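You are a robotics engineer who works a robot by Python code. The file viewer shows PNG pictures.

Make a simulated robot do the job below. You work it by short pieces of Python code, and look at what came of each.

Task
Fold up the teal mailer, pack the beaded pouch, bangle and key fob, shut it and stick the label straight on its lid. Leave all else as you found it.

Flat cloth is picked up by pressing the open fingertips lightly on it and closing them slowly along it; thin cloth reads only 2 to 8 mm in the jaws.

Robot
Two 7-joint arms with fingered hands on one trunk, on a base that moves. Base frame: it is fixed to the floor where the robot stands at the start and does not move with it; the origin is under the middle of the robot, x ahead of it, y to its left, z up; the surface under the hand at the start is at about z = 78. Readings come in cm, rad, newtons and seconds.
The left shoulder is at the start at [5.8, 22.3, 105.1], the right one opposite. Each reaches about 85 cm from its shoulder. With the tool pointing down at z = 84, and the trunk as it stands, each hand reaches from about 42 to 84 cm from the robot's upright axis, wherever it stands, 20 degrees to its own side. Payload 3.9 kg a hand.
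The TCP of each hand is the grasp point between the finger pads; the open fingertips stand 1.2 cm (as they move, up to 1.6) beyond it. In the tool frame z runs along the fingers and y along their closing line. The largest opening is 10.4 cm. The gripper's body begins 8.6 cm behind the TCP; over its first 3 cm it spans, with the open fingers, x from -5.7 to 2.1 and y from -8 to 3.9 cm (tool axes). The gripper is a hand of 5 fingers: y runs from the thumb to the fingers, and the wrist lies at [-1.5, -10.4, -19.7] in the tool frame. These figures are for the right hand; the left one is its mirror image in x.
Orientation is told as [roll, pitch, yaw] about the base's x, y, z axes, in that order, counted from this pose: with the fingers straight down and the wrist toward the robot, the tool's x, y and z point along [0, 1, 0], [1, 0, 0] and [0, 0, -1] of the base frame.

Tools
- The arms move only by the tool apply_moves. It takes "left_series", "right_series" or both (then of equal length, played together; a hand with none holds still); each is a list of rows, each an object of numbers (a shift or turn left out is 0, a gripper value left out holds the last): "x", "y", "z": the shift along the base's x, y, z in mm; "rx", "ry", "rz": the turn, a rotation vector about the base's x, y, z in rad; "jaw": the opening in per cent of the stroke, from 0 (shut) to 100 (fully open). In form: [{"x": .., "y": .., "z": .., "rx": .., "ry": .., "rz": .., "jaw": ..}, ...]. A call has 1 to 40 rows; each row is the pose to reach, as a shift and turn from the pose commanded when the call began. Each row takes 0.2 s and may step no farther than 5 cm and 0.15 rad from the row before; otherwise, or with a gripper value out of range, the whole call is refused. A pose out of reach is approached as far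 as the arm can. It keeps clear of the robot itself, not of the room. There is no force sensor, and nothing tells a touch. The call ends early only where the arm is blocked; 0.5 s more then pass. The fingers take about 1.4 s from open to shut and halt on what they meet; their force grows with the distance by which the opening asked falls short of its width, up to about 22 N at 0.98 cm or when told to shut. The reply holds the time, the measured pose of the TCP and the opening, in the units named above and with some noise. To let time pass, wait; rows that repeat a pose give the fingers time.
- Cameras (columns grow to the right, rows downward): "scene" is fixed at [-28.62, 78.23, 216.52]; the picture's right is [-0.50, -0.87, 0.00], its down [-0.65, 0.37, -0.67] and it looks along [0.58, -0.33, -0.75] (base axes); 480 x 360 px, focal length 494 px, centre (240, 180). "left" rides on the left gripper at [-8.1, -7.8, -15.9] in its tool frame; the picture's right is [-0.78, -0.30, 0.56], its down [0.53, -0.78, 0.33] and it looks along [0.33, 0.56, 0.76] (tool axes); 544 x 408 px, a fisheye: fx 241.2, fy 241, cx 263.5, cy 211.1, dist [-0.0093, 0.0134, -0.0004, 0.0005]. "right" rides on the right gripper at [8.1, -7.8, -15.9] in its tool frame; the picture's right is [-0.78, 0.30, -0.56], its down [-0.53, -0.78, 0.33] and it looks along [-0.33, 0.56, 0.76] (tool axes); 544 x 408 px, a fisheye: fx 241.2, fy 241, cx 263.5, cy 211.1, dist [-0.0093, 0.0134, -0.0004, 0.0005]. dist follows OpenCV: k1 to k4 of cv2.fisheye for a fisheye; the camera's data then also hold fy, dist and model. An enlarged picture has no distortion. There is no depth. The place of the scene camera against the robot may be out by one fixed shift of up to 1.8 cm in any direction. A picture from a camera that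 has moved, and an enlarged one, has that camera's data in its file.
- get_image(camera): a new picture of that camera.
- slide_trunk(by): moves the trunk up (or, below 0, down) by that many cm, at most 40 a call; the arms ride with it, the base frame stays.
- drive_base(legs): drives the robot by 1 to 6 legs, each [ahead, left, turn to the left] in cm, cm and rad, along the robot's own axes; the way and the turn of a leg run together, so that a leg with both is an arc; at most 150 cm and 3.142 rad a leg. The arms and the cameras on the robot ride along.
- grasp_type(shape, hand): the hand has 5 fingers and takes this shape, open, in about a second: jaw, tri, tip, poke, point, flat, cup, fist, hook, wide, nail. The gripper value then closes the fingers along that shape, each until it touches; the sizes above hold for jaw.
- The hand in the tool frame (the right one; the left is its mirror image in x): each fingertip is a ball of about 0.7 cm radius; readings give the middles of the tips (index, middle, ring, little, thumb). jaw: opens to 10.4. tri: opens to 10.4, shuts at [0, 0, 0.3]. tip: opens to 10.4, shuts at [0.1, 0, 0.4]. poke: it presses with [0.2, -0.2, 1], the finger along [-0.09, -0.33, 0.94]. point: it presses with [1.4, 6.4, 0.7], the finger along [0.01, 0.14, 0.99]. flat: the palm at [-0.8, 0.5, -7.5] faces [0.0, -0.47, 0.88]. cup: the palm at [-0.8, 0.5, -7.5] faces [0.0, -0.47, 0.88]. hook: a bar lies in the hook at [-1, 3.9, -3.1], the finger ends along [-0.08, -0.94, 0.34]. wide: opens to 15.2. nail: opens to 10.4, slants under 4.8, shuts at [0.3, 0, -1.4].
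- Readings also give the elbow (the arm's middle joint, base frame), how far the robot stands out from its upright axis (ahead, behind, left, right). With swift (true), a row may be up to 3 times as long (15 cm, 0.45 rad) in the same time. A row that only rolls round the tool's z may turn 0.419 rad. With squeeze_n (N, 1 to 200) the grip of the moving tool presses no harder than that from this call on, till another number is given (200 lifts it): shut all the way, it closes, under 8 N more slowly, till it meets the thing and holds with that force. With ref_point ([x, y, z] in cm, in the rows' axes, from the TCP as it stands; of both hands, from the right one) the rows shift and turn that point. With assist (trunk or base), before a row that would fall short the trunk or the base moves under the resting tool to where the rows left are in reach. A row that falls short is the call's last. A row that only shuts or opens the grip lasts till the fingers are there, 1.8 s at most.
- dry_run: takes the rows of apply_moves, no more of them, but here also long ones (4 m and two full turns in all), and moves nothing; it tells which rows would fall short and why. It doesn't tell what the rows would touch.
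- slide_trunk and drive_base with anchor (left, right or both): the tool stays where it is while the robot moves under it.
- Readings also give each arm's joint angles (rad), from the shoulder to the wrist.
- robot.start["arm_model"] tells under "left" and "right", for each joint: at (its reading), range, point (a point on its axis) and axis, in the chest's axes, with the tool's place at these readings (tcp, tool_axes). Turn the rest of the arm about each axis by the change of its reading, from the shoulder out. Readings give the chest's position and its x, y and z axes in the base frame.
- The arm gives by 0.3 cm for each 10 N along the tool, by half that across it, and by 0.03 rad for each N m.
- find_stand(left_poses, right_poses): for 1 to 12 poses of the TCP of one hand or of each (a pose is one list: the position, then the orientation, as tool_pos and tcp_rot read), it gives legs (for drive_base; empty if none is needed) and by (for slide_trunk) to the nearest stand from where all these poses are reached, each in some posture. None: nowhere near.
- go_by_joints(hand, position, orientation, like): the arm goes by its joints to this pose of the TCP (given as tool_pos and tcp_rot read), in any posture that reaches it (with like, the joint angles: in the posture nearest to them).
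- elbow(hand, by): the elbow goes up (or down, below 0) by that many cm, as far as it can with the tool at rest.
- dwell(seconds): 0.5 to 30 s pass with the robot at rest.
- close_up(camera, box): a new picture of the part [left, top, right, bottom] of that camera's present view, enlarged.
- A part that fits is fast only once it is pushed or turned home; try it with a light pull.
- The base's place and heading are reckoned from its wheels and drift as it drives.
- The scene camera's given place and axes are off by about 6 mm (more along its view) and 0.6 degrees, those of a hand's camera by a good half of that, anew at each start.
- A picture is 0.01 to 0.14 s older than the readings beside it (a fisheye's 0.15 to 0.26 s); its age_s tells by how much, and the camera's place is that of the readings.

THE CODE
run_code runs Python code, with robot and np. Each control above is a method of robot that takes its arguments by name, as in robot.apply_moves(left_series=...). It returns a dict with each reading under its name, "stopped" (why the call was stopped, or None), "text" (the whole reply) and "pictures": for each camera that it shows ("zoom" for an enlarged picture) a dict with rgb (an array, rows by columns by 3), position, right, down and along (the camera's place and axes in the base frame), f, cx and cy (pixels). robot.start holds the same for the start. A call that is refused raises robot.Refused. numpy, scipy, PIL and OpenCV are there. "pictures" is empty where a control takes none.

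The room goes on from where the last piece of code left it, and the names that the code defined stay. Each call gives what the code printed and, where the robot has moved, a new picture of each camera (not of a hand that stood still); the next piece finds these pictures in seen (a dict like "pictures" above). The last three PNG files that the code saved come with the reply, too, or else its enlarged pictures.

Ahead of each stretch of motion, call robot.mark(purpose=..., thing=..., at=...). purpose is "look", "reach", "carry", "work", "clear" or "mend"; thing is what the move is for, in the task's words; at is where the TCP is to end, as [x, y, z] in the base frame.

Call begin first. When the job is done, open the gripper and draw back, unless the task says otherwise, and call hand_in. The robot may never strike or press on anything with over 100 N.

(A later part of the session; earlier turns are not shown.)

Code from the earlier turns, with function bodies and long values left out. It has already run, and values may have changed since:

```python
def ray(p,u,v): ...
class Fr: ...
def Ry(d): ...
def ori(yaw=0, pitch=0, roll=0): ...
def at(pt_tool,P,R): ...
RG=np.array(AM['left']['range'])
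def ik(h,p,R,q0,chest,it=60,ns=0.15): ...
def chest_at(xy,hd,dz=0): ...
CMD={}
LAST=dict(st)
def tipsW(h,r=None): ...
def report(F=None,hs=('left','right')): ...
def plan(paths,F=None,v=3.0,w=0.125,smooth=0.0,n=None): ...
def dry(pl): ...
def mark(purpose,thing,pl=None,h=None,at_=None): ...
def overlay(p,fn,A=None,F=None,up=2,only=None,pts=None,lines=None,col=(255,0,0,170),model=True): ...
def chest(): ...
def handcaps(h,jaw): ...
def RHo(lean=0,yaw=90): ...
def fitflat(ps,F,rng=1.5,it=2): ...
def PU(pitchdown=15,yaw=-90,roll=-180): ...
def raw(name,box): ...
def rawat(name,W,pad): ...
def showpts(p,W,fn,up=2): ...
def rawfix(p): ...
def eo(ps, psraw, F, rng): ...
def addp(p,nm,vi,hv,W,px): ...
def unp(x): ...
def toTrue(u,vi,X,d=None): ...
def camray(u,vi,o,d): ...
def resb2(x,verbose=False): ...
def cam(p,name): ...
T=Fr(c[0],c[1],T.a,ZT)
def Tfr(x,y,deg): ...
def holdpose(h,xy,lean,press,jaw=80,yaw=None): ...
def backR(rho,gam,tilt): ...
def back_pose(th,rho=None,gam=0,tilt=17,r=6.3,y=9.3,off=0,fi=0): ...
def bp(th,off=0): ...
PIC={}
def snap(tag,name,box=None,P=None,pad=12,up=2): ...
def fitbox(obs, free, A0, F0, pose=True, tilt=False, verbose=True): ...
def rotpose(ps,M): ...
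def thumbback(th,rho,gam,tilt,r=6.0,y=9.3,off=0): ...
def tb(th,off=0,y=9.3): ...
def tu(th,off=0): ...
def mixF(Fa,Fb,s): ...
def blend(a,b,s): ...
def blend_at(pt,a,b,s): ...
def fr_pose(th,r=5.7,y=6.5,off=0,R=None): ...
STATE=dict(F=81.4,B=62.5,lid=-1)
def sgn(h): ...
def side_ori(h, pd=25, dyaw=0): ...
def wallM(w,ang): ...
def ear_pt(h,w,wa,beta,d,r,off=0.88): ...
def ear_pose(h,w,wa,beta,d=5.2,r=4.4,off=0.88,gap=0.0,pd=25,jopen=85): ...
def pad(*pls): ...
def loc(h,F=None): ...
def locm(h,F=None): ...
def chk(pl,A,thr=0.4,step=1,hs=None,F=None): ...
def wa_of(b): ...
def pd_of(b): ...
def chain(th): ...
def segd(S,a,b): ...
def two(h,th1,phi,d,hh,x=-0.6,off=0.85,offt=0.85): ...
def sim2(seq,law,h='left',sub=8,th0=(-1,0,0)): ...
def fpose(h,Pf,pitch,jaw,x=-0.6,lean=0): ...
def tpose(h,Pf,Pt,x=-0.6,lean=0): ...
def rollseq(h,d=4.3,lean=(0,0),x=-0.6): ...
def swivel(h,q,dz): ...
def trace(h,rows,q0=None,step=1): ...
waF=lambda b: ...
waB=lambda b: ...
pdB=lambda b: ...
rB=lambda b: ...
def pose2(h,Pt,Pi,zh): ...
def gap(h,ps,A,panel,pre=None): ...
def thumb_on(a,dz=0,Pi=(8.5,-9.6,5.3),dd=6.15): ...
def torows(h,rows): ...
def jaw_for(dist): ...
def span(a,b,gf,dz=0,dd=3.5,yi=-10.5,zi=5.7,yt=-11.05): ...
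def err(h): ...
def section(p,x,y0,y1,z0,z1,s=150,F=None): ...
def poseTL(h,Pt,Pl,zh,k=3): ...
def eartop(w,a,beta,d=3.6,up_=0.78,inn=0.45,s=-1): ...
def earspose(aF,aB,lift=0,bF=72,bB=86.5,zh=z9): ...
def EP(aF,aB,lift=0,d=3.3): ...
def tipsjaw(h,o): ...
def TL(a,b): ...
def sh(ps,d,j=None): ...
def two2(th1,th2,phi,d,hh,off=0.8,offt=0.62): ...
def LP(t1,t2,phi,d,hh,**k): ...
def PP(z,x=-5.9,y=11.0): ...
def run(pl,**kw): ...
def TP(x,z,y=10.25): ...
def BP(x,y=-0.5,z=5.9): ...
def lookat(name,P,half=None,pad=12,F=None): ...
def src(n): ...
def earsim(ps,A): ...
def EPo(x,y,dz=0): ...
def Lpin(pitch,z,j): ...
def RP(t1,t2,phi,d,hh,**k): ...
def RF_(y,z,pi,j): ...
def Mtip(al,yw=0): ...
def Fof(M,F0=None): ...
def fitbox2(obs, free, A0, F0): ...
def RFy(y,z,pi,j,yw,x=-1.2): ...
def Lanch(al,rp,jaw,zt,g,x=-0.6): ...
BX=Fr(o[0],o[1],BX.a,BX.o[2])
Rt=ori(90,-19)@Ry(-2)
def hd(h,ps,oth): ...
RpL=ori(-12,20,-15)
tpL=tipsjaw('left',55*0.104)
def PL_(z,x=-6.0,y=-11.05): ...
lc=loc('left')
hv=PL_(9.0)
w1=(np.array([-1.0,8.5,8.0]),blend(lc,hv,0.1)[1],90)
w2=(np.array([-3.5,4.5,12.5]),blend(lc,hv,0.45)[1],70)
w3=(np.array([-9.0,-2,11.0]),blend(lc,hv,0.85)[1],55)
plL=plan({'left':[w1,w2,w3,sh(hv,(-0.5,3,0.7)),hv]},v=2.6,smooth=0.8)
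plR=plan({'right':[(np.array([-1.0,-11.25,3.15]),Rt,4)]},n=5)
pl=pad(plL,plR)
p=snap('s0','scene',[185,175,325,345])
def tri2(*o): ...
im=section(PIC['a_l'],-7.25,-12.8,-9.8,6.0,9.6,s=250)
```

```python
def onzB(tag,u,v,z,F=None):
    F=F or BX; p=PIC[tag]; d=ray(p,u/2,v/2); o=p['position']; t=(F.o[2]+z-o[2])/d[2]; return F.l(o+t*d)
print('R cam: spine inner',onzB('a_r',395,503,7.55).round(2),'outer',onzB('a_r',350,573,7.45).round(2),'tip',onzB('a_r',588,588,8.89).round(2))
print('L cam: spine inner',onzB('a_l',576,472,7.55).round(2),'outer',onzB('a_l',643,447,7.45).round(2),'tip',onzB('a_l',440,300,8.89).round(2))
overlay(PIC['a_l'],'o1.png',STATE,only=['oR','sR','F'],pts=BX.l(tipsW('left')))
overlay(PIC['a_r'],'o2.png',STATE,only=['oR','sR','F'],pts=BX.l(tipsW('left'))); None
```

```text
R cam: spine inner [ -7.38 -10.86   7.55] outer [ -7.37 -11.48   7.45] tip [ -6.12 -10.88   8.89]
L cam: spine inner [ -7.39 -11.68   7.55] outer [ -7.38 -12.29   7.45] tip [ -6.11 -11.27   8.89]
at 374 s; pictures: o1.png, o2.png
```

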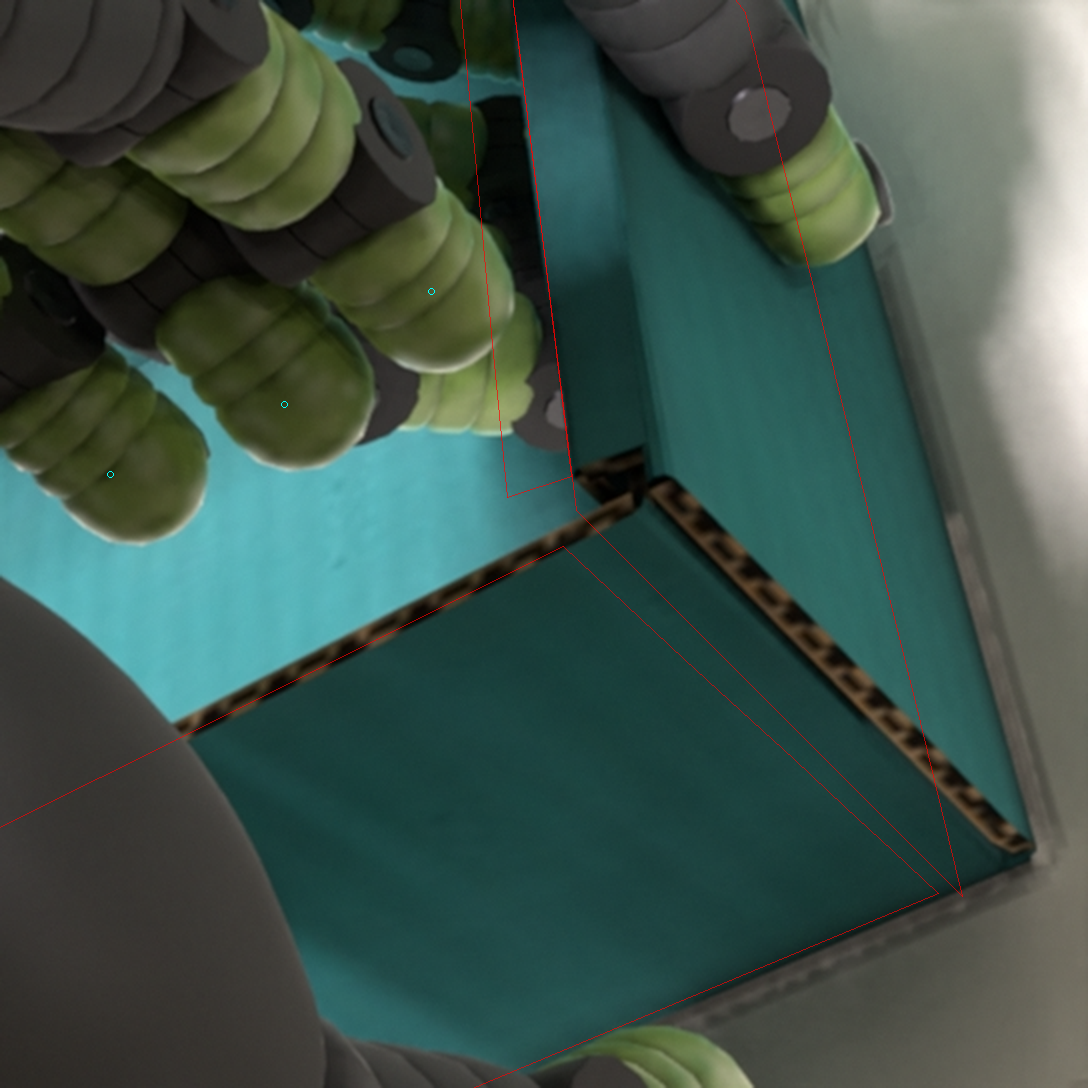

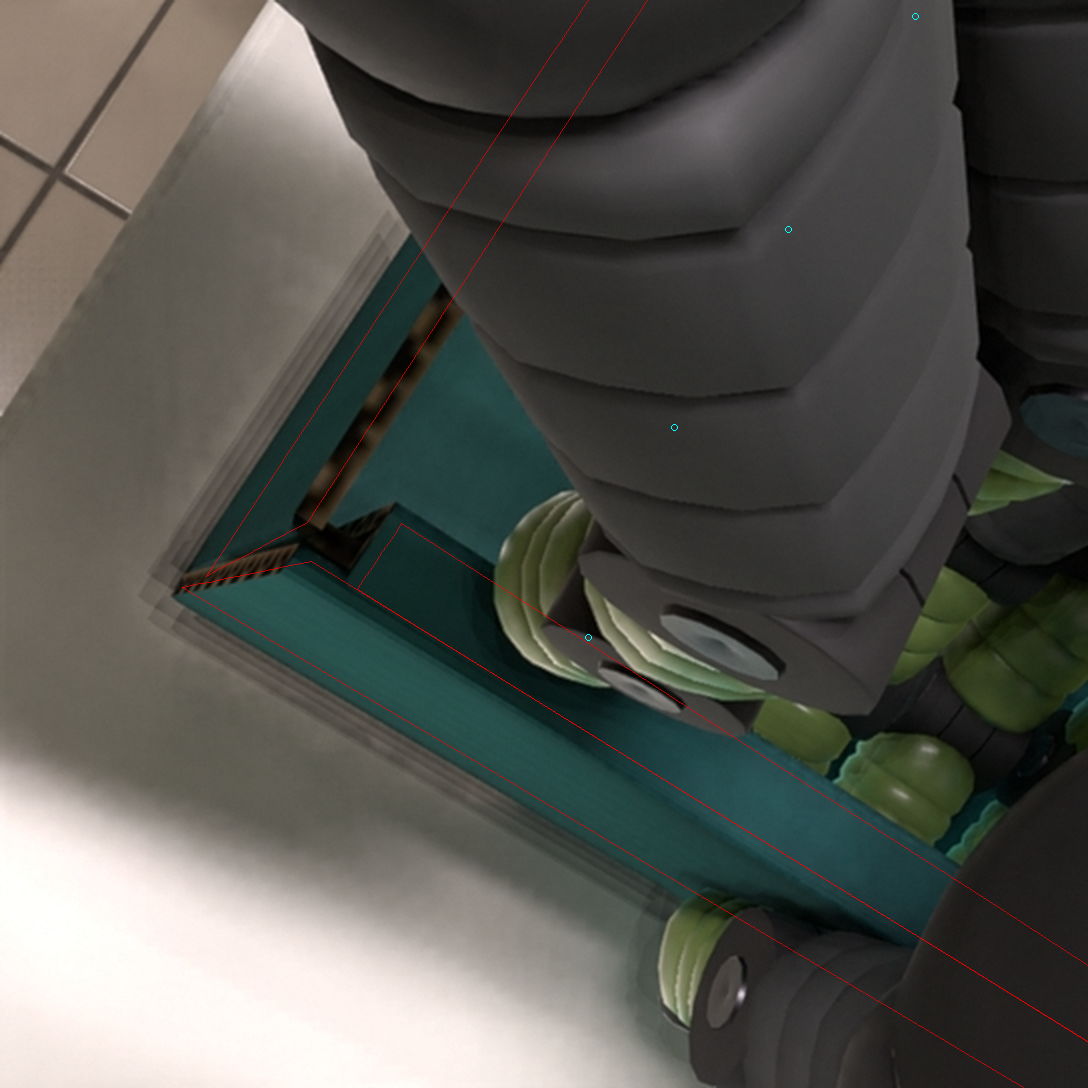

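```python
plL=plan({'left':[PL_(8.3,-6.0,-11.22),PL_(7.0,-6.0,-11.22)]},n=7)
c=loc('right')
plR=plan({'right':[(c[0]+np.array([0,0,-0.5]),c[1],4)]},n=4); plR['right']=[(*CMD['right'],4)]*3+plR['right']
pl={**plL,**plR}; dry(pl)
mark('work','top of the right wall of the teal mailer',pl,'left')
r=run(pl); report()
p=snap('a_l','left',P=[(-8,-13,6),(-5,-13,6),(-8,-10,9),(-5,-10,9)])
im=section(p,-7.25,-13.2,-10.2,6.0,9.0,s=250); im.save('sec.png')
p=snap('s0','scene',[235,235,295,295])
```

```text
dry 7 every row is in reach
left fingertips at the last pose, as now bent (base frame): [[40.1, 25.4, 84.8], [39.3, 26.9, 84.6], [38.6, 28.3, 84.9], [37.8, 29.7, 86.0], [33.6, 23.0, 82.5]]
right fingertips at the last pose, as now bent (base frame): [[43.7, 27.8, 80.1], [45.2, 28.6, 80.0], [46.7, 29.1, 80.4], [47.8, 30.2, 81.5], [44.8, 26.3, 80.8]]
t 375.4 stopped None
left tcp [ -9.54 -10.92   6.79] err [-0.05 -0.1   0.7 ] [-0.003 -0.03   0.006] open 5.87 jaw q [ 1.5  -0.12 -1.61  1.93  0.35 -1.95  1.83] elbow [-16.  20.  20.]
   tips [[-5.76, -11.35, 7.87], [-6.2, -9.61, 7.56], [-6.33, -7.9, 7.88], [-6.64, -6.41, 8.85], [-12.85, -11.13, 5.09]]
right tcp [ -1.1  -11.05   3.34] err [-0.1   0.2   0.69] [ 0.005 -0.008 -0.009] open 1.24 wide q [ 1.36  0.65 -1.08  1.67  1.44 -1.56 -0.6 ] elbow [-18. -38.  18.]
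   tips [[-1.74, -10.24, 2.85], [0.02, -10.25, 2.8], [1.66, -10.14, 3.03], [3.02, -9.69, 4.28], [-1.2, -12.15, 3.46]]
at 375 s; pictures: scene, left, a_l.png, sec.png, s0.png
```

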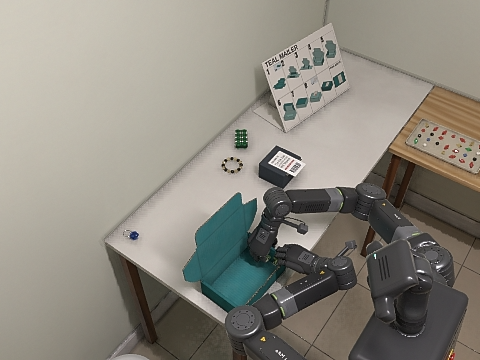

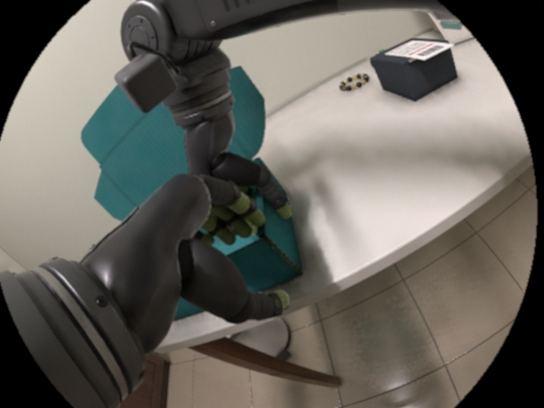

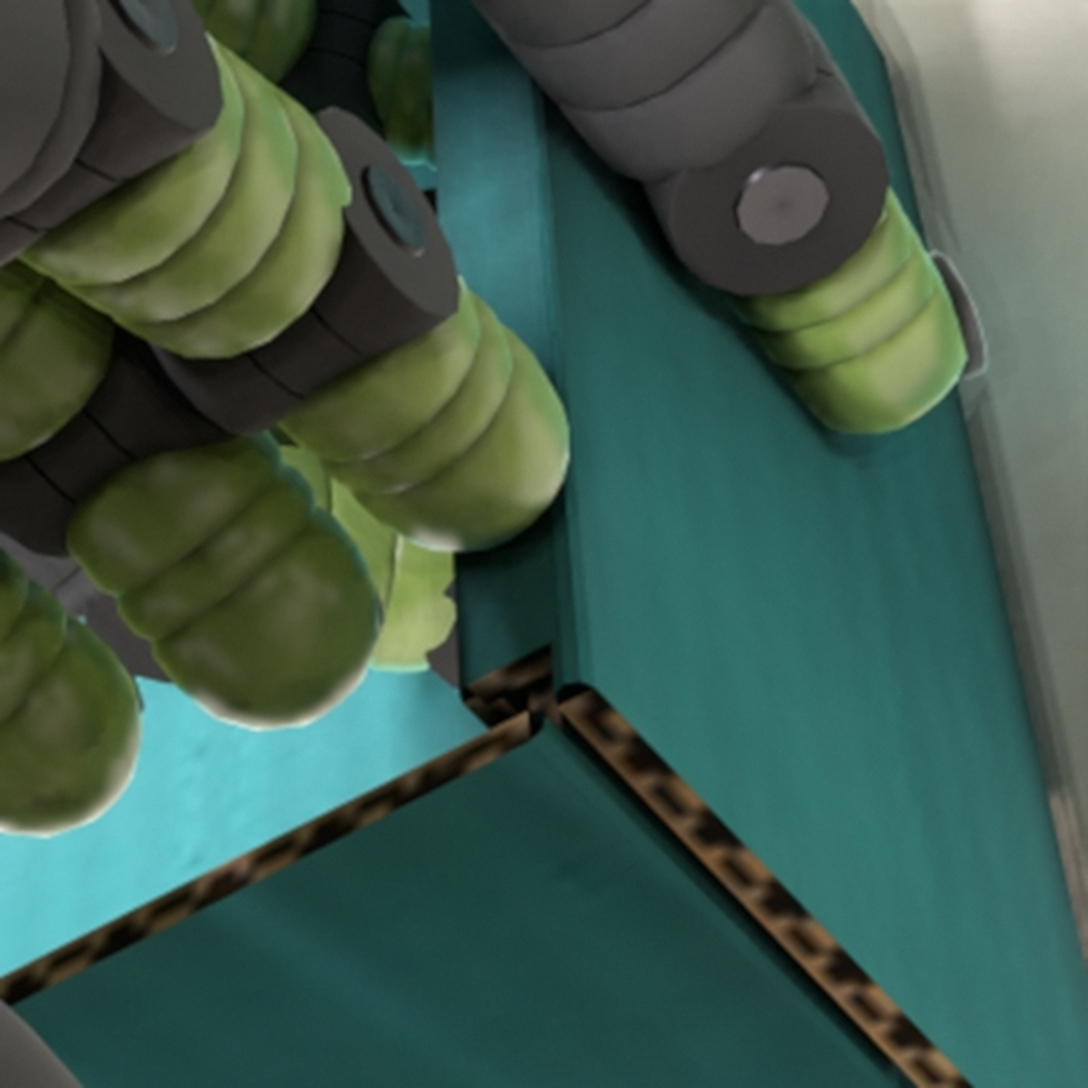

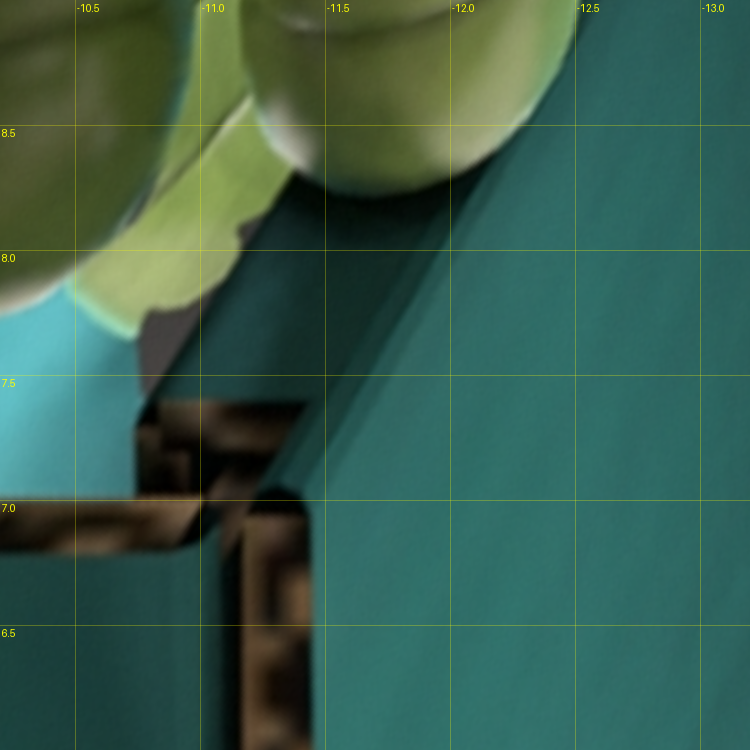

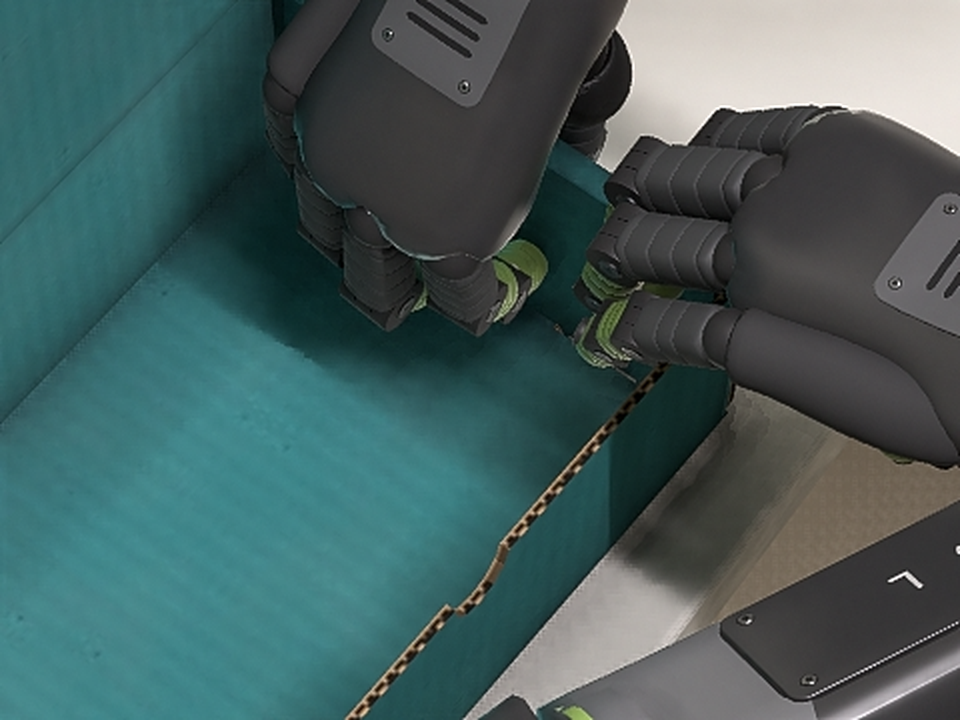

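```python
print([ (k,v) for k,v in LAST.items() if 'out' in k or 'stand' in k or 'chest' in k])
c=loc('right')
h1=PL_(8.9,-6.3,-11.1)
w2=(np.array([-9.5,-5,10.0]),h1[1],55)
w3=(np.array([-6.5,4,12.5]),ori(-35,15,-5),55)
plL=plan({'left':[h1+(1.2,),w2,w3]},v=2.5,smooth=0.7)
plR=plan({'right':[(c[0]+np.array([0,0.05,0.45]),c[1],4)]},n=3)
pl=pad(plL,plR)
chk(pl,STATE,thr=0.3,hs=['left']); trace('left',pl['left'],step=4)
mark('clear','top of the right wall of the teal mailer',pl,'left')
r=run(pl); report()
p=snap('s0','scene',[245,245,290,280])
p=snap('a_l','left',P=[(-7,-11,0),(7,-11,0),(-7,-11,7),(7,-9,0)])
```

```text
[('stands out', [56.5, 42.5, 28.3, 48.5]), ('chest position', [-6.07, 20.75, 105.74]), ('chest axes', [[0.8962, 0.4122, -0.1642], [-0.4178, 0.9086, 0.0004], [0.1493, 0.0682, 0.9864]]), ("left joints allow a turn about the tool's z of", [1.745, -1.047]), ("right joints allow a turn about the tool's z of", [1.222, -2.443]), ('right hand out of reach, approached as far as the arm can', 'row 10 (row 10: joint 4 at its end (1 is at the shoulder); short by 1.9 cm and 0.052 rad)')]
0 left ['eFR:f0d -0.3', 'oR:f0d -0.5', 'sR:f0d -0.8', 'iR:f0d -0.7', 'HANDS f2m-palm0 1.7']
1 left ['sR:f0d 0.3', 'iR:f0d 0.3', 'HANDS f2d-palm0 1.8']
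2 left ['HANDS f1m-palm0 1.6']
3 left ['HANDS f0d-palm0 1.5']
4 left ['HANDS f0d-palm0 1.9']
5 left ['HANDS f0d-palm0 2.6']
0 0.0 [ 1.51 -0.1  -1.6   1.93  0.39 -1.93  1.83] el [-16.  20.  20.] wr [-26.  -9.  22.] 39.0
4 0.0 [ 1.67  0.11 -1.59  2.15  0.55 -1.86  1.86] el [-15.  27.  25.] wr [-26.  -2.  25.] 34.0
8 0.0 [ 1.77  0.6  -1.56  2.26  0.75 -1.21  1.31] el [-21.  42.  28.] wr [-20.  12.  28.] 31.0
9 0.0 [ 1.78  0.65 -1.55  2.25  0.81 -1.13  1.21] el [-22.  43.  28.] wr [-19.  13.  29.] 31.0
t 378.4 stopped None
left tcp [-6.43  3.75 12.38] err [ 0.07 -0.25 -0.12] [0.007 0.002 0.002] open 5.72 jaw q [ 1.72  0.63 -1.49  2.25  0.79 -1.2   1.18] elbow [-21.  43.  27.]
   tips [[-3.7, 1.46, 12.94], [-2.88, 2.97, 12.85], [-2.04, 4.44, 13.31], [-1.43, 5.74, 14.41], [-9.42, 5.56, 11.07]]
right tcp [ -1.08 -11.02   3.37] err [-0.08  0.18  0.27] [ 0.005 -0.003 -0.009] open 1.25 wide q [ 1.36  0.65 -1.08  1.68  1.44 -1.56 -0.59] elbow [-18. -38.  18.]
   tips [[-1.73, -10.21, 2.88], [-0.02, -10.12, 2.79], [1.77, -10.21, 3.19], [3.03, -9.66, 4.29], [-1.21, -12.23, 3.54]]
at 378 s; pictures: scene, left, s0.png, a_l.png
```

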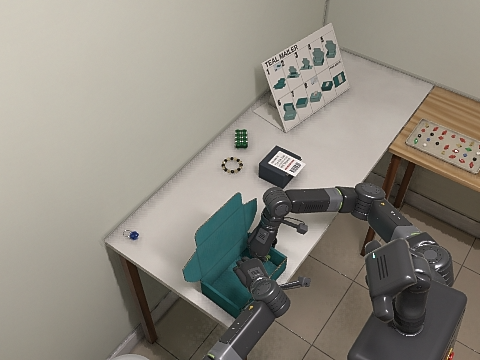

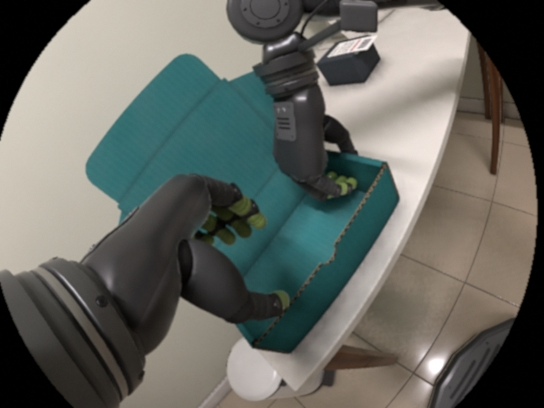

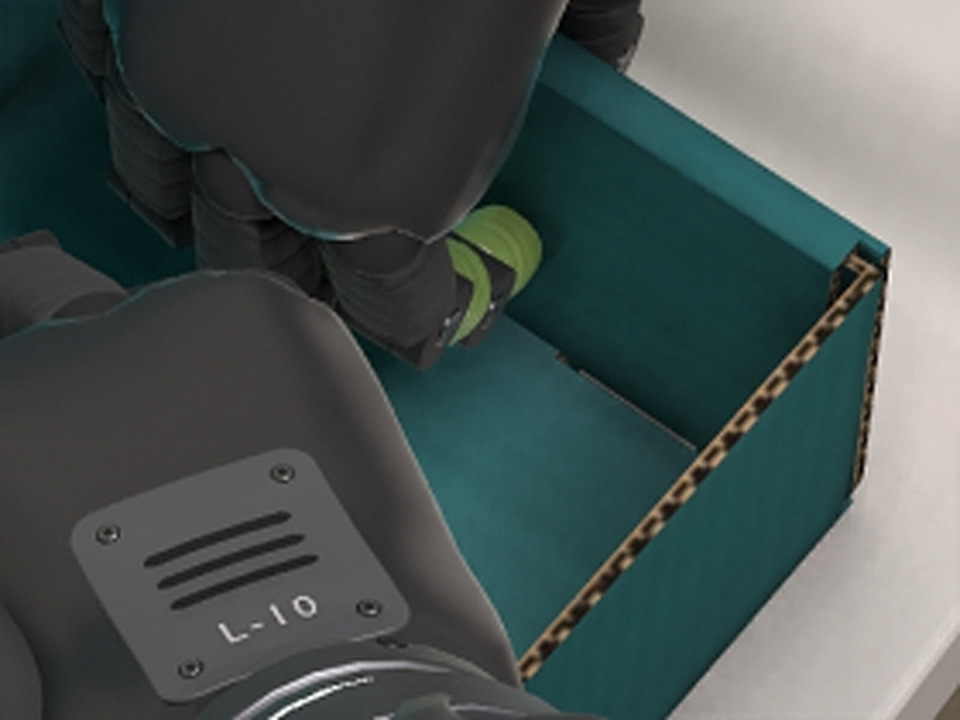

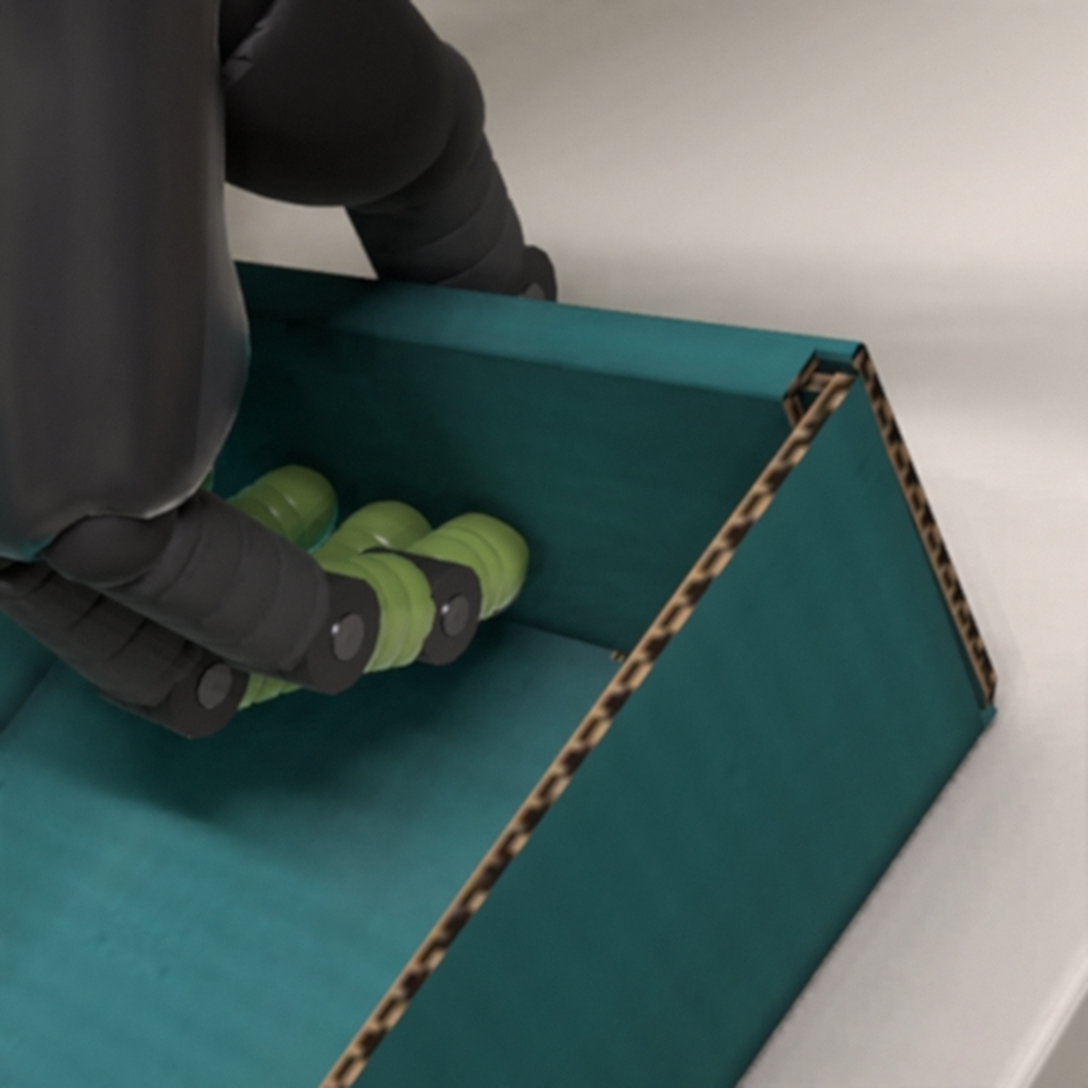

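```python
p=snap('pouch','scene',[212,120,272,180]); 
for n,(u,v) in {}.items(): pass
p2=snap('fob','scene',[112,220,152,250])
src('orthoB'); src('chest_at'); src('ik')
```

```text
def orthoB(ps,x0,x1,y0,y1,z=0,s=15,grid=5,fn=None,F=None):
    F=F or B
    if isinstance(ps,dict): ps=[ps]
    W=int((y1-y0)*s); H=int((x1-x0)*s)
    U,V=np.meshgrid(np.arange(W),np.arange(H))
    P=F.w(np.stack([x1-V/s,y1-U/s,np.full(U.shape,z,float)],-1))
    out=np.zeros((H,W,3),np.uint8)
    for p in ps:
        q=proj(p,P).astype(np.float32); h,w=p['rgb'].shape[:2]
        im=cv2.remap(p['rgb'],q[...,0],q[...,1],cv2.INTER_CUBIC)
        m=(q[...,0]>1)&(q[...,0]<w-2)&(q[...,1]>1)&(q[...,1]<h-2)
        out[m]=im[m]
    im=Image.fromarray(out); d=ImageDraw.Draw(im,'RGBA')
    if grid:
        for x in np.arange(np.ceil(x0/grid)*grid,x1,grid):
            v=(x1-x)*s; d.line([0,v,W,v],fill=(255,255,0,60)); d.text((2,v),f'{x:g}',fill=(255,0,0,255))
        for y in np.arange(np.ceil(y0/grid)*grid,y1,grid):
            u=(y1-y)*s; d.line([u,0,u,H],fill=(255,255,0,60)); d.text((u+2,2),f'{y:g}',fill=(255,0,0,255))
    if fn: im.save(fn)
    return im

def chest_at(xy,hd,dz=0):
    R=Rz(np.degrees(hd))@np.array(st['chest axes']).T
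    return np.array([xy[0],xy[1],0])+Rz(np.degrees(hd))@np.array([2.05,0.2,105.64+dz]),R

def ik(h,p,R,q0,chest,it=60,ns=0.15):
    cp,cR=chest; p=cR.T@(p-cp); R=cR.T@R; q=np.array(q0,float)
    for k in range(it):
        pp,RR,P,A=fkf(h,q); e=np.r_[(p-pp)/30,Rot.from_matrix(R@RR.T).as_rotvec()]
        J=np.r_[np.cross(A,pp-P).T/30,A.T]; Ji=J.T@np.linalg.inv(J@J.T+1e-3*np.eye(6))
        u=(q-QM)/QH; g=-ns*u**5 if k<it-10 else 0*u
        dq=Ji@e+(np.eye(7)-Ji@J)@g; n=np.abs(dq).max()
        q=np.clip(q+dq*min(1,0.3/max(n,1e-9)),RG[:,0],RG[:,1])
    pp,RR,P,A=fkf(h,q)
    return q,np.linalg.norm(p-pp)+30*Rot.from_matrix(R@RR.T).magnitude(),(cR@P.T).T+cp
at 378 s; pictures: pouch.png, fob.png
```

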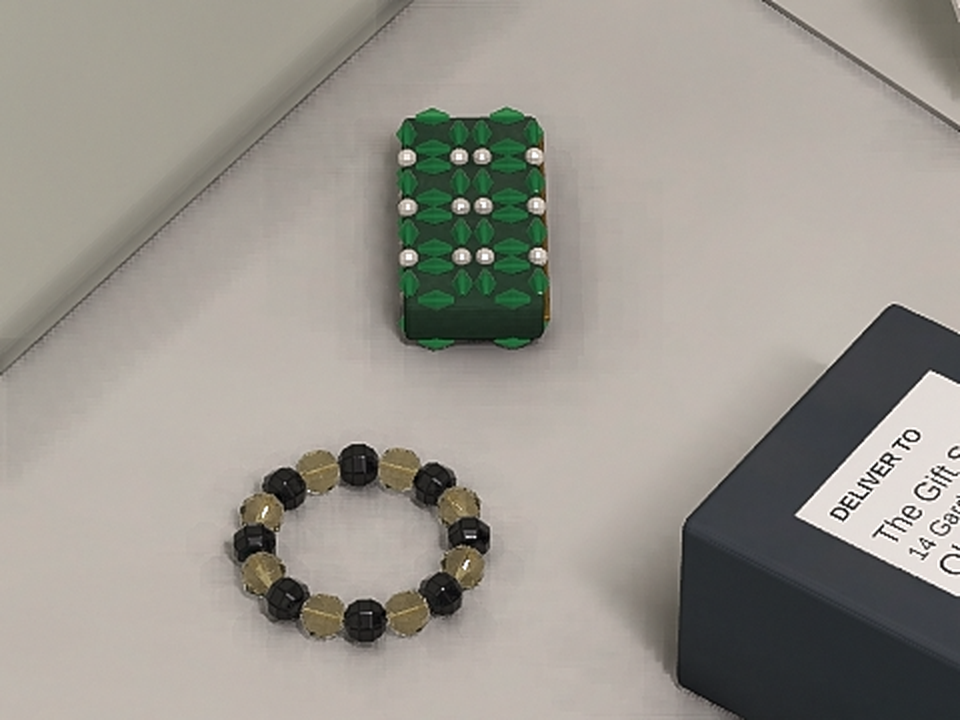

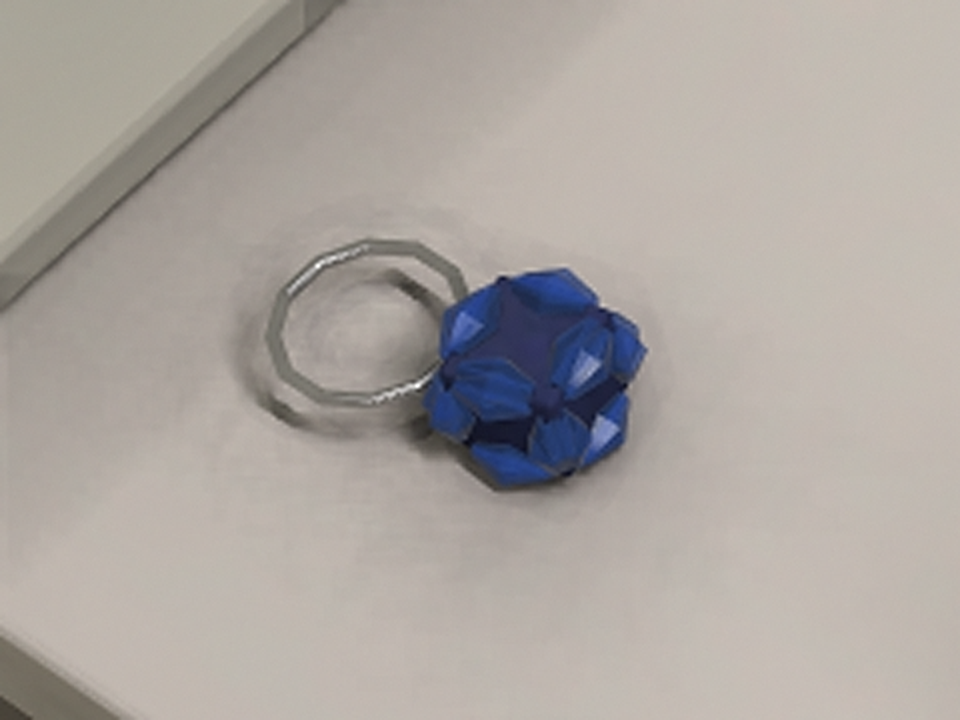

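```python
TZ=lambda tag,u,v,z: onzB(tag,u,v,z,T).round(1)
print('pouch bottom near',TZ('pouch',403,338,0.4),TZ('pouch',547,338,0.4))
for z in (2.0,2.4): print('top',z,TZ('pouch',403,298,z),TZ('pouch',547,298,z),TZ('pouch',398,119,z),TZ('pouch',541,119,z))
print('bangle',[TZ('pouch',*x,0.7).tolist() for x in [(358,465),(366,620),(254,541),(468,536)]])
print('fob',TZ('fob',535,380,1.6),'ring',TZ('fob',368,322,1.0),TZ('fob',425,385,1.6),TZ('fob',645,365,1.6))
print('disp',TZ('pouch',678,682,0),TZ('pouch',684,528,7.5),TZ('pouch',893,305,7.5))
sT=lambda x,y: T.w([x,y,0])[:2]
def testgrasp(h,P,R,stand,dz=0):
    ch=chest_at(sT(*stand),T.a,dz); q0=np.array([0.9,0.6,-0.6,1.2,1.2,-1.0,0.0])
    q,e,PP_=ik(h,T.w(P),T.R@R,q0,ch,it=80); m=np.minimum(q-RG[:,0],RG[:,1]-q)
    return round(e,2),q.round(2),T.l(PP_[3]).round(0),T.l(PP_[5]).round(0),np.linalg.norm(PP_[5]-PP_[1]).round(0)
for stand in [(-29,-30),(-26,-30),(-26,-34)]:
    print(stand)
    print(' pouch',testgrasp('right',(50,-66,1.5),ori(30,10),stand))
    print(' bangle',testgrasp('right',(44,-53,1.2),ori(10,0),stand))
    print(' fob',testgrasp('left',(51,-7.3,1.6),ori(-20,10),stand))
```

```text
pouch bottom near [ 48.  -61.1   0.4] [ 44.1 -63.9   0.4]
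top 2.0 [ 48.1 -61.3   2. ] [ 44.3 -64.    2. ] [ 53.3 -68.1   2. ] [ 49.4 -70.9   2. ]
top 2.4 [ 47.8 -61.    2.4] [ 44.  -63.7   2.4] [ 53.  -67.8   2.4] [ 49.1 -70.6   2.4]
bangle [[45.5, -55.4, 0.7], [41.3, -50.1, 0.7], [46.2, -50.7, 0.7], [40.8, -54.9, 0.7]]
fob [50.2 -6.8  1.6] ring [53.2 -6.4  1. ] [51.4 -5.8  1.6] [49.1 -7.9  1.6]
disp [ 32.2 -54.1   0. ] [ 31.9 -53.7   7.5] [ 32.  -65.5   7.5]
(-29, -30)
Traceback (most recent call last):
  File "code254", line 14, in <module>
    print(' pouch',testgrasp('right',(50,-66,1.5),ori(30,10),stand))
                   ~~~~~~~~~^^^^^^^^^^^^^^^^^^^^^^^^^^^^^^^^^^^^^^^
  File "code254", line 9, in testgrasp
    ch=chest_at(sT(*stand),T.a,dz); q0=np.array([0.9,0.6,-0.6,1.2,1.2,-1.0,0.0])
  File "code11", line 44, in chest_at
    R=Rz(np.degrees(hd))@np.array(st['chest axes']).T
                                  ~~^^^^^^^^^^^^^^
TypeError: list indices must be integers or slices, not str
at 378 s; pictures: none, as the robot has not moved
```

```python
def chestT(stand):
    cp,cR=chest(); x,y,a=LAST['robot x, y, heading']; d=np.r_[sT(*stand)-np.array([x,y]),0]; return cp+d,cR
def testgrasp(h,P,R,stand,q0=(0.9,0.6,-0.6,1.2,1.2,-1.0,0.0)):
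    q,e,PP_=ik(h,T.w(P),T.R@R,np.array(q0),chestT(stand),it=80)
    return round(e,2),q.round(2).tolist(),T.l(PP_[3]).round(0).tolist(),T.l(PP_[5]).round(0).tolist(),np.linalg.norm(PP_[5]-PP_[1]).round(0)
for stand in [(-29,-30),(-26,-30),(-23,-28)]:
    print(stand)
    print(' pouch',testgrasp('right',(48.7,-66,1.5),ori(35,0),stand))
    print(' pouch lean',testgrasp('right',(48.7,-66,1.5),ori(35,0)@Ry(20),stand))
    print(' bangle',testgrasp('right',(43.5,-52.8,1.2),ori(10,0),stand))
    print(' fob',testgrasp('left',(50.2,-6.8,1.6),ori(-20,10),stand))
    print(' fob',testgrasp('left',(50.2,-6.8,1.6),Ry(-30)@ori(-60,0),stand))
print(T.l(np.r_[LAST['robot x, y, heading'][:2],0]))
print(robot.start['text'][:1500])
```

```text
(-29, -30)
 pouch (np.float64(6.04), [1.62, 0.31, -0.74, 0.05, 1.28, -1.12, -1.05], [8.0, -61.0, 25.0], [37.0, -71.0, 21.0], np.float64(63.0))
 pouch lean (np.float64(12.51), [1.62, 0.35, -0.64, 0.03, 1.33, -1.37, -0.96], [8.0, -63.0, 25.0], [36.0, -74.0, 21.0], np.float64(63.0))
 bangle (np.float64(0.0), [1.34, 0.45, -0.91, 1.0, 0.87, -1.12, 0.22], [5.0, -65.0, 17.0], [33.0, -56.0, 21.0], np.float64(57.0))
 fob (np.float64(0.0), [1.43, 0.28, -0.72, 0.49, 1.05, -0.85, -0.39], [8.0, -0.0, 19.0], [38.0, -1.0, 19.0], np.float64(62.0))
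 fob (np.float64(0.0), [1.36, 0.3, -0.53, 0.48, 1.37, -0.9, -1.51], [7.0, 1.0, 17.0], [37.0, 3.0, 17.0], np.float64(62.0))
(-26, -30)
 pouch (np.float64(2.21), [1.6, 0.34, -0.72, 0.09, 1.29, -1.13, -1.04], [11.0, -62.0, 24.0], [39.0, -72.0, 21.0], np.float64(63.0))
 pouch lean (np.float64(8.94), [1.6, 0.38, -0.63, 0.05, 1.35, -1.38, -0.96], [10.0, -64.0, 25.0], [38.0, -75.0, 21.0], np.float64(63.0))
 bangle (np.float64(0.0), [1.29, 0.55, -0.93, 1.2, 0.87, -1.16, 0.32], [6.0, -68.0, 16.0], [33.0, -56.0, 21.0], np.float64(54.0))
 fob (np.float64(0.0), [1.31, 0.42, -0.76, 0.84, 0.99, -0.91, -0.18], [8.0, 4.0, 16.0], [38.0, -1.0, 19.0], np.float64(59.0))
 fob (np.float64(0.0), [1.22, 0.43, -0.6, 0.83, 1.35, -0.9, -1.29], [7.0, 5.0, 14.0], [37.0, 3.0, 17.0], np.float64(59.0))
(-23, -28)
 pouch (np.float64(0.0), [1.51, 0.47, -0.65, 0.32, 1.25, -1.2, -0.96], [12.0, -64.0, 22.0], [41.0, -73.0, 21.0], np.float64(63.0))
 pouch lean (np.float64(6.16), [1.58, 0.44, -0.61, 0.09, 1.37, -1.41, -0.98], [13.0, -63.0, 24.0], [40.0, -76.0, 20.0], np.float64(63.0))
 bangle (np.float64(0.0), [1.24, 0.66, -0.93, 1.36, 0.89, -1.18, 0.37], [7.0, -69.0, 15.0], [33.0, -56.0, 21.0], np.float64(51.0))
 fob (np.float64(0.0), [1.23, 0.49, -0.8, 1.09, 0.93, -0.95, 0.01], [9.0, 8.0, 14.0], [38.0, -1.0, 19.0], np.float64(56.0))
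 fob (np.float64(0.0), [1.14, 0.51, -0.66, 1.09, 1.3, -0.87, -1.09], [8.0, 9.0, 12.0], [37.0, 3.0, 17.0], np.float64(56.0))
[-41.183 -11.08  -78.12 ]
time_s: 0.0
left_tool_pos: [35.93, 46.72, 90.14]
left_tcp_rot: [-0.001, 0.001, 0.001]
left_opening: 10.38
left_shape: jaw
left_fingertips: [[-0.64, 5.79, 0.3], [1.03, 5.88, 0.38], [2.82, 6.0, -0.01], [4.2, 5.72, -1.9], [-0.07, -5.87, 0.15]]
left_joint angles: [-0.065, 1.025, 0.871, 2.178, 1.246, -1.696, 0.162]
left_elbow: [3.68, 51.02, 89.49]
right_tool_pos: [57.98, 0.15, 99.99]
right_tcp_rot: [-0.002, 0.001, -0.001]
right_opening: 10.36
right_shape: jaw
right_fingertips: [[0.54, 5.85, 0.3], [-1.06, 5.9, 0.47], [-2.78, 5.92, -0.02], [-4.25, 5.68, -1.91], [0.08, -5.87, 0.22]]
right_joint angles: [1.728, 0.187, -1.072, 1.501, 0.881, -1.81, 1.059]
right_elbow: [38.36, -26.7, 105.82]
trunk travel left (down, up): [-17.5, 21.6]
robot x, y, heading: [-0.06, -0.04, 0.006]
stands out: [65.6, 42.4, 58.2, 33.8]
chest position: [2.03, 0.17, 105.64]
chest axes: [[0.9858, -0.0003, -0.1678], [0.0, 1.0, -0.002], [0.1678, 0.002, 0.9858]]
at 378 s; pictures: none, as the robot has not moved
```

```python
for stand in [(-27,-31),(-25,-31)]:
    print(stand)
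    for yw,pi,ln in [(35,4,-15),(30,5,-20),(25,5,-25)]:
        print(' pouch',yw,pi,ln,testgrasp('right',(48.7,-66,1.5),ori(yw,pi)@Ry(ln),stand))
    print(' bangle',testgrasp('right',(43.5,-52.8,1.2),ori(20,0),stand))
    print(' fob',testgrasp('left',(50.2,-6.8,1.6),ori(-30,12),stand))
    print(' dropR',testgrasp('right',(18,-33,2),ori(90,0),stand))
    print(' dropR hover',testgrasp('right',(17,-33,13),ori(80,0),stand))
    print(' dropL hover',testgrasp('left',(17,-23,12),ori(-70,10),stand))
print((ori(35,4)@Ry(-15)@np.array([-1.5,-10.4,-19.7])).round(1), (tipsjaw('right',4.8)@(ori(35,4)@Ry(-15)).T).round(1).tolist())
```

```text
(-27, -31)
 pouch 35 4 -15 (np.float64(0.0), [1.37, 0.49, -0.73, 0.66, 1.11, -0.97, -0.77], [7.0, -68.0, 18.0], [37.0, -70.0, 20.0], np.float64(61.0))
 pouch 30 5 -20 (np.float64(0.0), [1.31, 0.54, -0.78, 0.85, 0.94, -0.91, -0.52], [5.0, -69.0, 16.0], [36.0, -67.0, 20.0], np.float64(59.0))
 pouch 25 5 -25 (np.float64(0.0), [1.29, 0.55, -0.85, 0.95, 0.75, -0.9, -0.28], [5.0, -70.0, 16.0], [35.0, -65.0, 19.0], np.float64(58.0))
 bangle (np.float64(0.0), [1.31, 0.5, -0.91, 1.09, 0.99, -1.12, 0.06], [6.0, -68.0, 16.0], [34.0, -58.0, 21.0], np.float64(56.0))
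 fob (np.float64(0.0), [1.36, 0.36, -0.65, 0.6, 1.2, -0.93, -0.63], [8.0, 1.0, 17.0], [39.0, 2.0, 19.0], np.float64(61.0))
 dropR (np.float64(0.0), [1.28, 0.55, -1.15, 1.8, 1.5, -1.23, -0.46], [5.0, -69.0, 15.0], [20.0, -43.0, 22.0], np.float64(42.0))
 dropR hover (np.float64(0.0), [1.55, 0.59, -1.16, 1.91, 1.6, -1.27, -0.11], [7.0, -70.0, 23.0], [17.0, -44.0, 33.0], np.float64(40.0))
 dropL hover (np.float64(0.0), [1.24, 0.84, -0.87, 2.09, 1.52, -1.18, -0.11], [-0.0, 14.0, 17.0], [14.0, -10.0, 30.0], np.float64(35.0))
(-25, -31)
 pouch 35 4 -15 (np.float64(0.0), [1.3, 0.58, -0.74, 0.86, 1.1, -1.0, -0.66], [7.0, -70.0, 17.0], [37.0, -70.0, 20.0], np.float64(59.0))
 pouch 30 5 -20 (np.float64(0.0), [1.26, 0.62, -0.79, 1.01, 0.93, -0.94, -0.43], [6.0, -71.0, 16.0], [36.0, -67.0, 20.0], np.float64(57.0))
 pouch 25 5 -25 (np.float64(0.0), [1.24, 0.62, -0.85, 1.09, 0.73, -0.94, -0.21], [6.0, -71.0, 15.0], [35.0, -65.0, 19.0], np.float64(56.0))
 bangle (np.float64(0.0), [1.28, 0.56, -0.92, 1.21, 0.98, -1.14, 0.13], [7.0, -70.0, 16.0], [34.0, -58.0, 21.0], np.float64(54.0))
 fob (np.float64(0.0), [1.28, 0.44, -0.68, 0.81, 1.17, -0.95, -0.5], [9.0, 4.0, 15.0], [39.0, 2.0, 19.0], np.float64(59.0))
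 dropR (np.float64(0.0), [1.27, 0.58, -1.15, 1.88, 1.48, -1.22, -0.41], [6.0, -70.0, 15.0], [20.0, -43.0, 22.0], np.float64(40.0))
 dropR hover (np.float64(0.0), [1.55, 0.61, -1.16, 1.99, 1.58, -1.26, -0.05], [8.0, -71.0, 23.0], [17.0, -44.0, 33.0], np.float64(38.0))
 dropL hover (np.float64(0.0), [1.22, 0.87, -0.86, 2.17, 1.51, -1.18, -0.06], [1.0, 15.0, 17.0], [14.0, -10.0, 30.0], np.float64(33.0))
[-11.7  -3.7  18.6] [[2.3, 2.2, -0.3], [3.2, 0.8, 0.1], [4.1, -0.4, 0.9], [4.7, -1.4, 2.4], [-2.5, -1.9, -0.5]]
at 378 s; pictures: none, as the robot has not moved
```

```python
o=T.w([17,-28,0]); BXt=Fr(o[0],o[1],T.a,BX.o[2])
c=loc('right'); tgt=(BXt.w(c[0]+np.array([0,0.15,0.25])),BXt.R@c[1])
tg=(BX.l(tgt[0]),BX.R.T@tgt[1],4)
plR=plan({'right':[(c[0]+np.array([0,0.1,0.25]),c[1],4,0.4),tg]},v=1.5)
cl=loc('left',T)
plL=plan({'left':[(cl[0]+np.array([2,9,2]),ori(-32,13),55),(np.array([12.8,22,15]),ori(-30,12),55)]},F=T,v=3,smooth=0.8)
pl=pad(plR,plL); print(len(pl['right']),len(plL['left'])); dry(pl)
chk(plL,STATE,thr=2)
mark('carry','teal mailer',pl,'right')
r=run(pl); BX=BXt; report()
p=snap('s0','scene',[205,155,345,305]); overlay(p,'s0o.png',STATE); None
```

```text
13 13
dry 13 every row is in reach
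left fingertips at the last pose, as now bent (base frame): [[31.1, 71.8, 93.3], [31.3, 73.5, 93.3], [31.5, 75.1, 93.7], [31.6, 76.6, 94.9], [24.2, 73.1, 91.9]]
right fingertips at the last pose, as now bent (base frame): [[55.1, 19.3, 80.8], [56.5, 20.1, 80.7], [58.1, 20.8, 81.1], [59.1, 21.9, 82.2], [56.4, 17.7, 81.5]]
t 382.1 stopped None
left tcp [-4.2  49.82 14.85] err [ 0.   -0.18 -0.22] [ 0.002 -0.002 -0.005] open 5.72 jaw q [ 1.72  1.35 -1.4   1.84  1.64 -0.87 -0.04] elbow [-43.  71.  27.]
   tips [[-1.45, 47.5, 15.24], [-0.63, 49.01, 15.19], [0.22, 50.46, 15.68], [0.87, 51.71, 16.81], [-7.21, 51.69, 13.7]]
right tcp [ -1.   -10.82   3.49] err [-0.    0.23  0.14] [ 0.006 -0.    -0.009] open 1.05 wide q [ 1.4   0.72 -1.03  1.28  1.5  -1.62 -1.09] elbow [-28. -26.  20.]
   tips [[-1.48, -10.0, 2.85], [0.15, -9.9, 2.84], [1.78, -9.93, 3.3], [3.24, -9.5, 4.51], [-1.08, -11.99, 3.68]]
at 382 s; pictures: scene, right, left, s0.png, s0o.png
```

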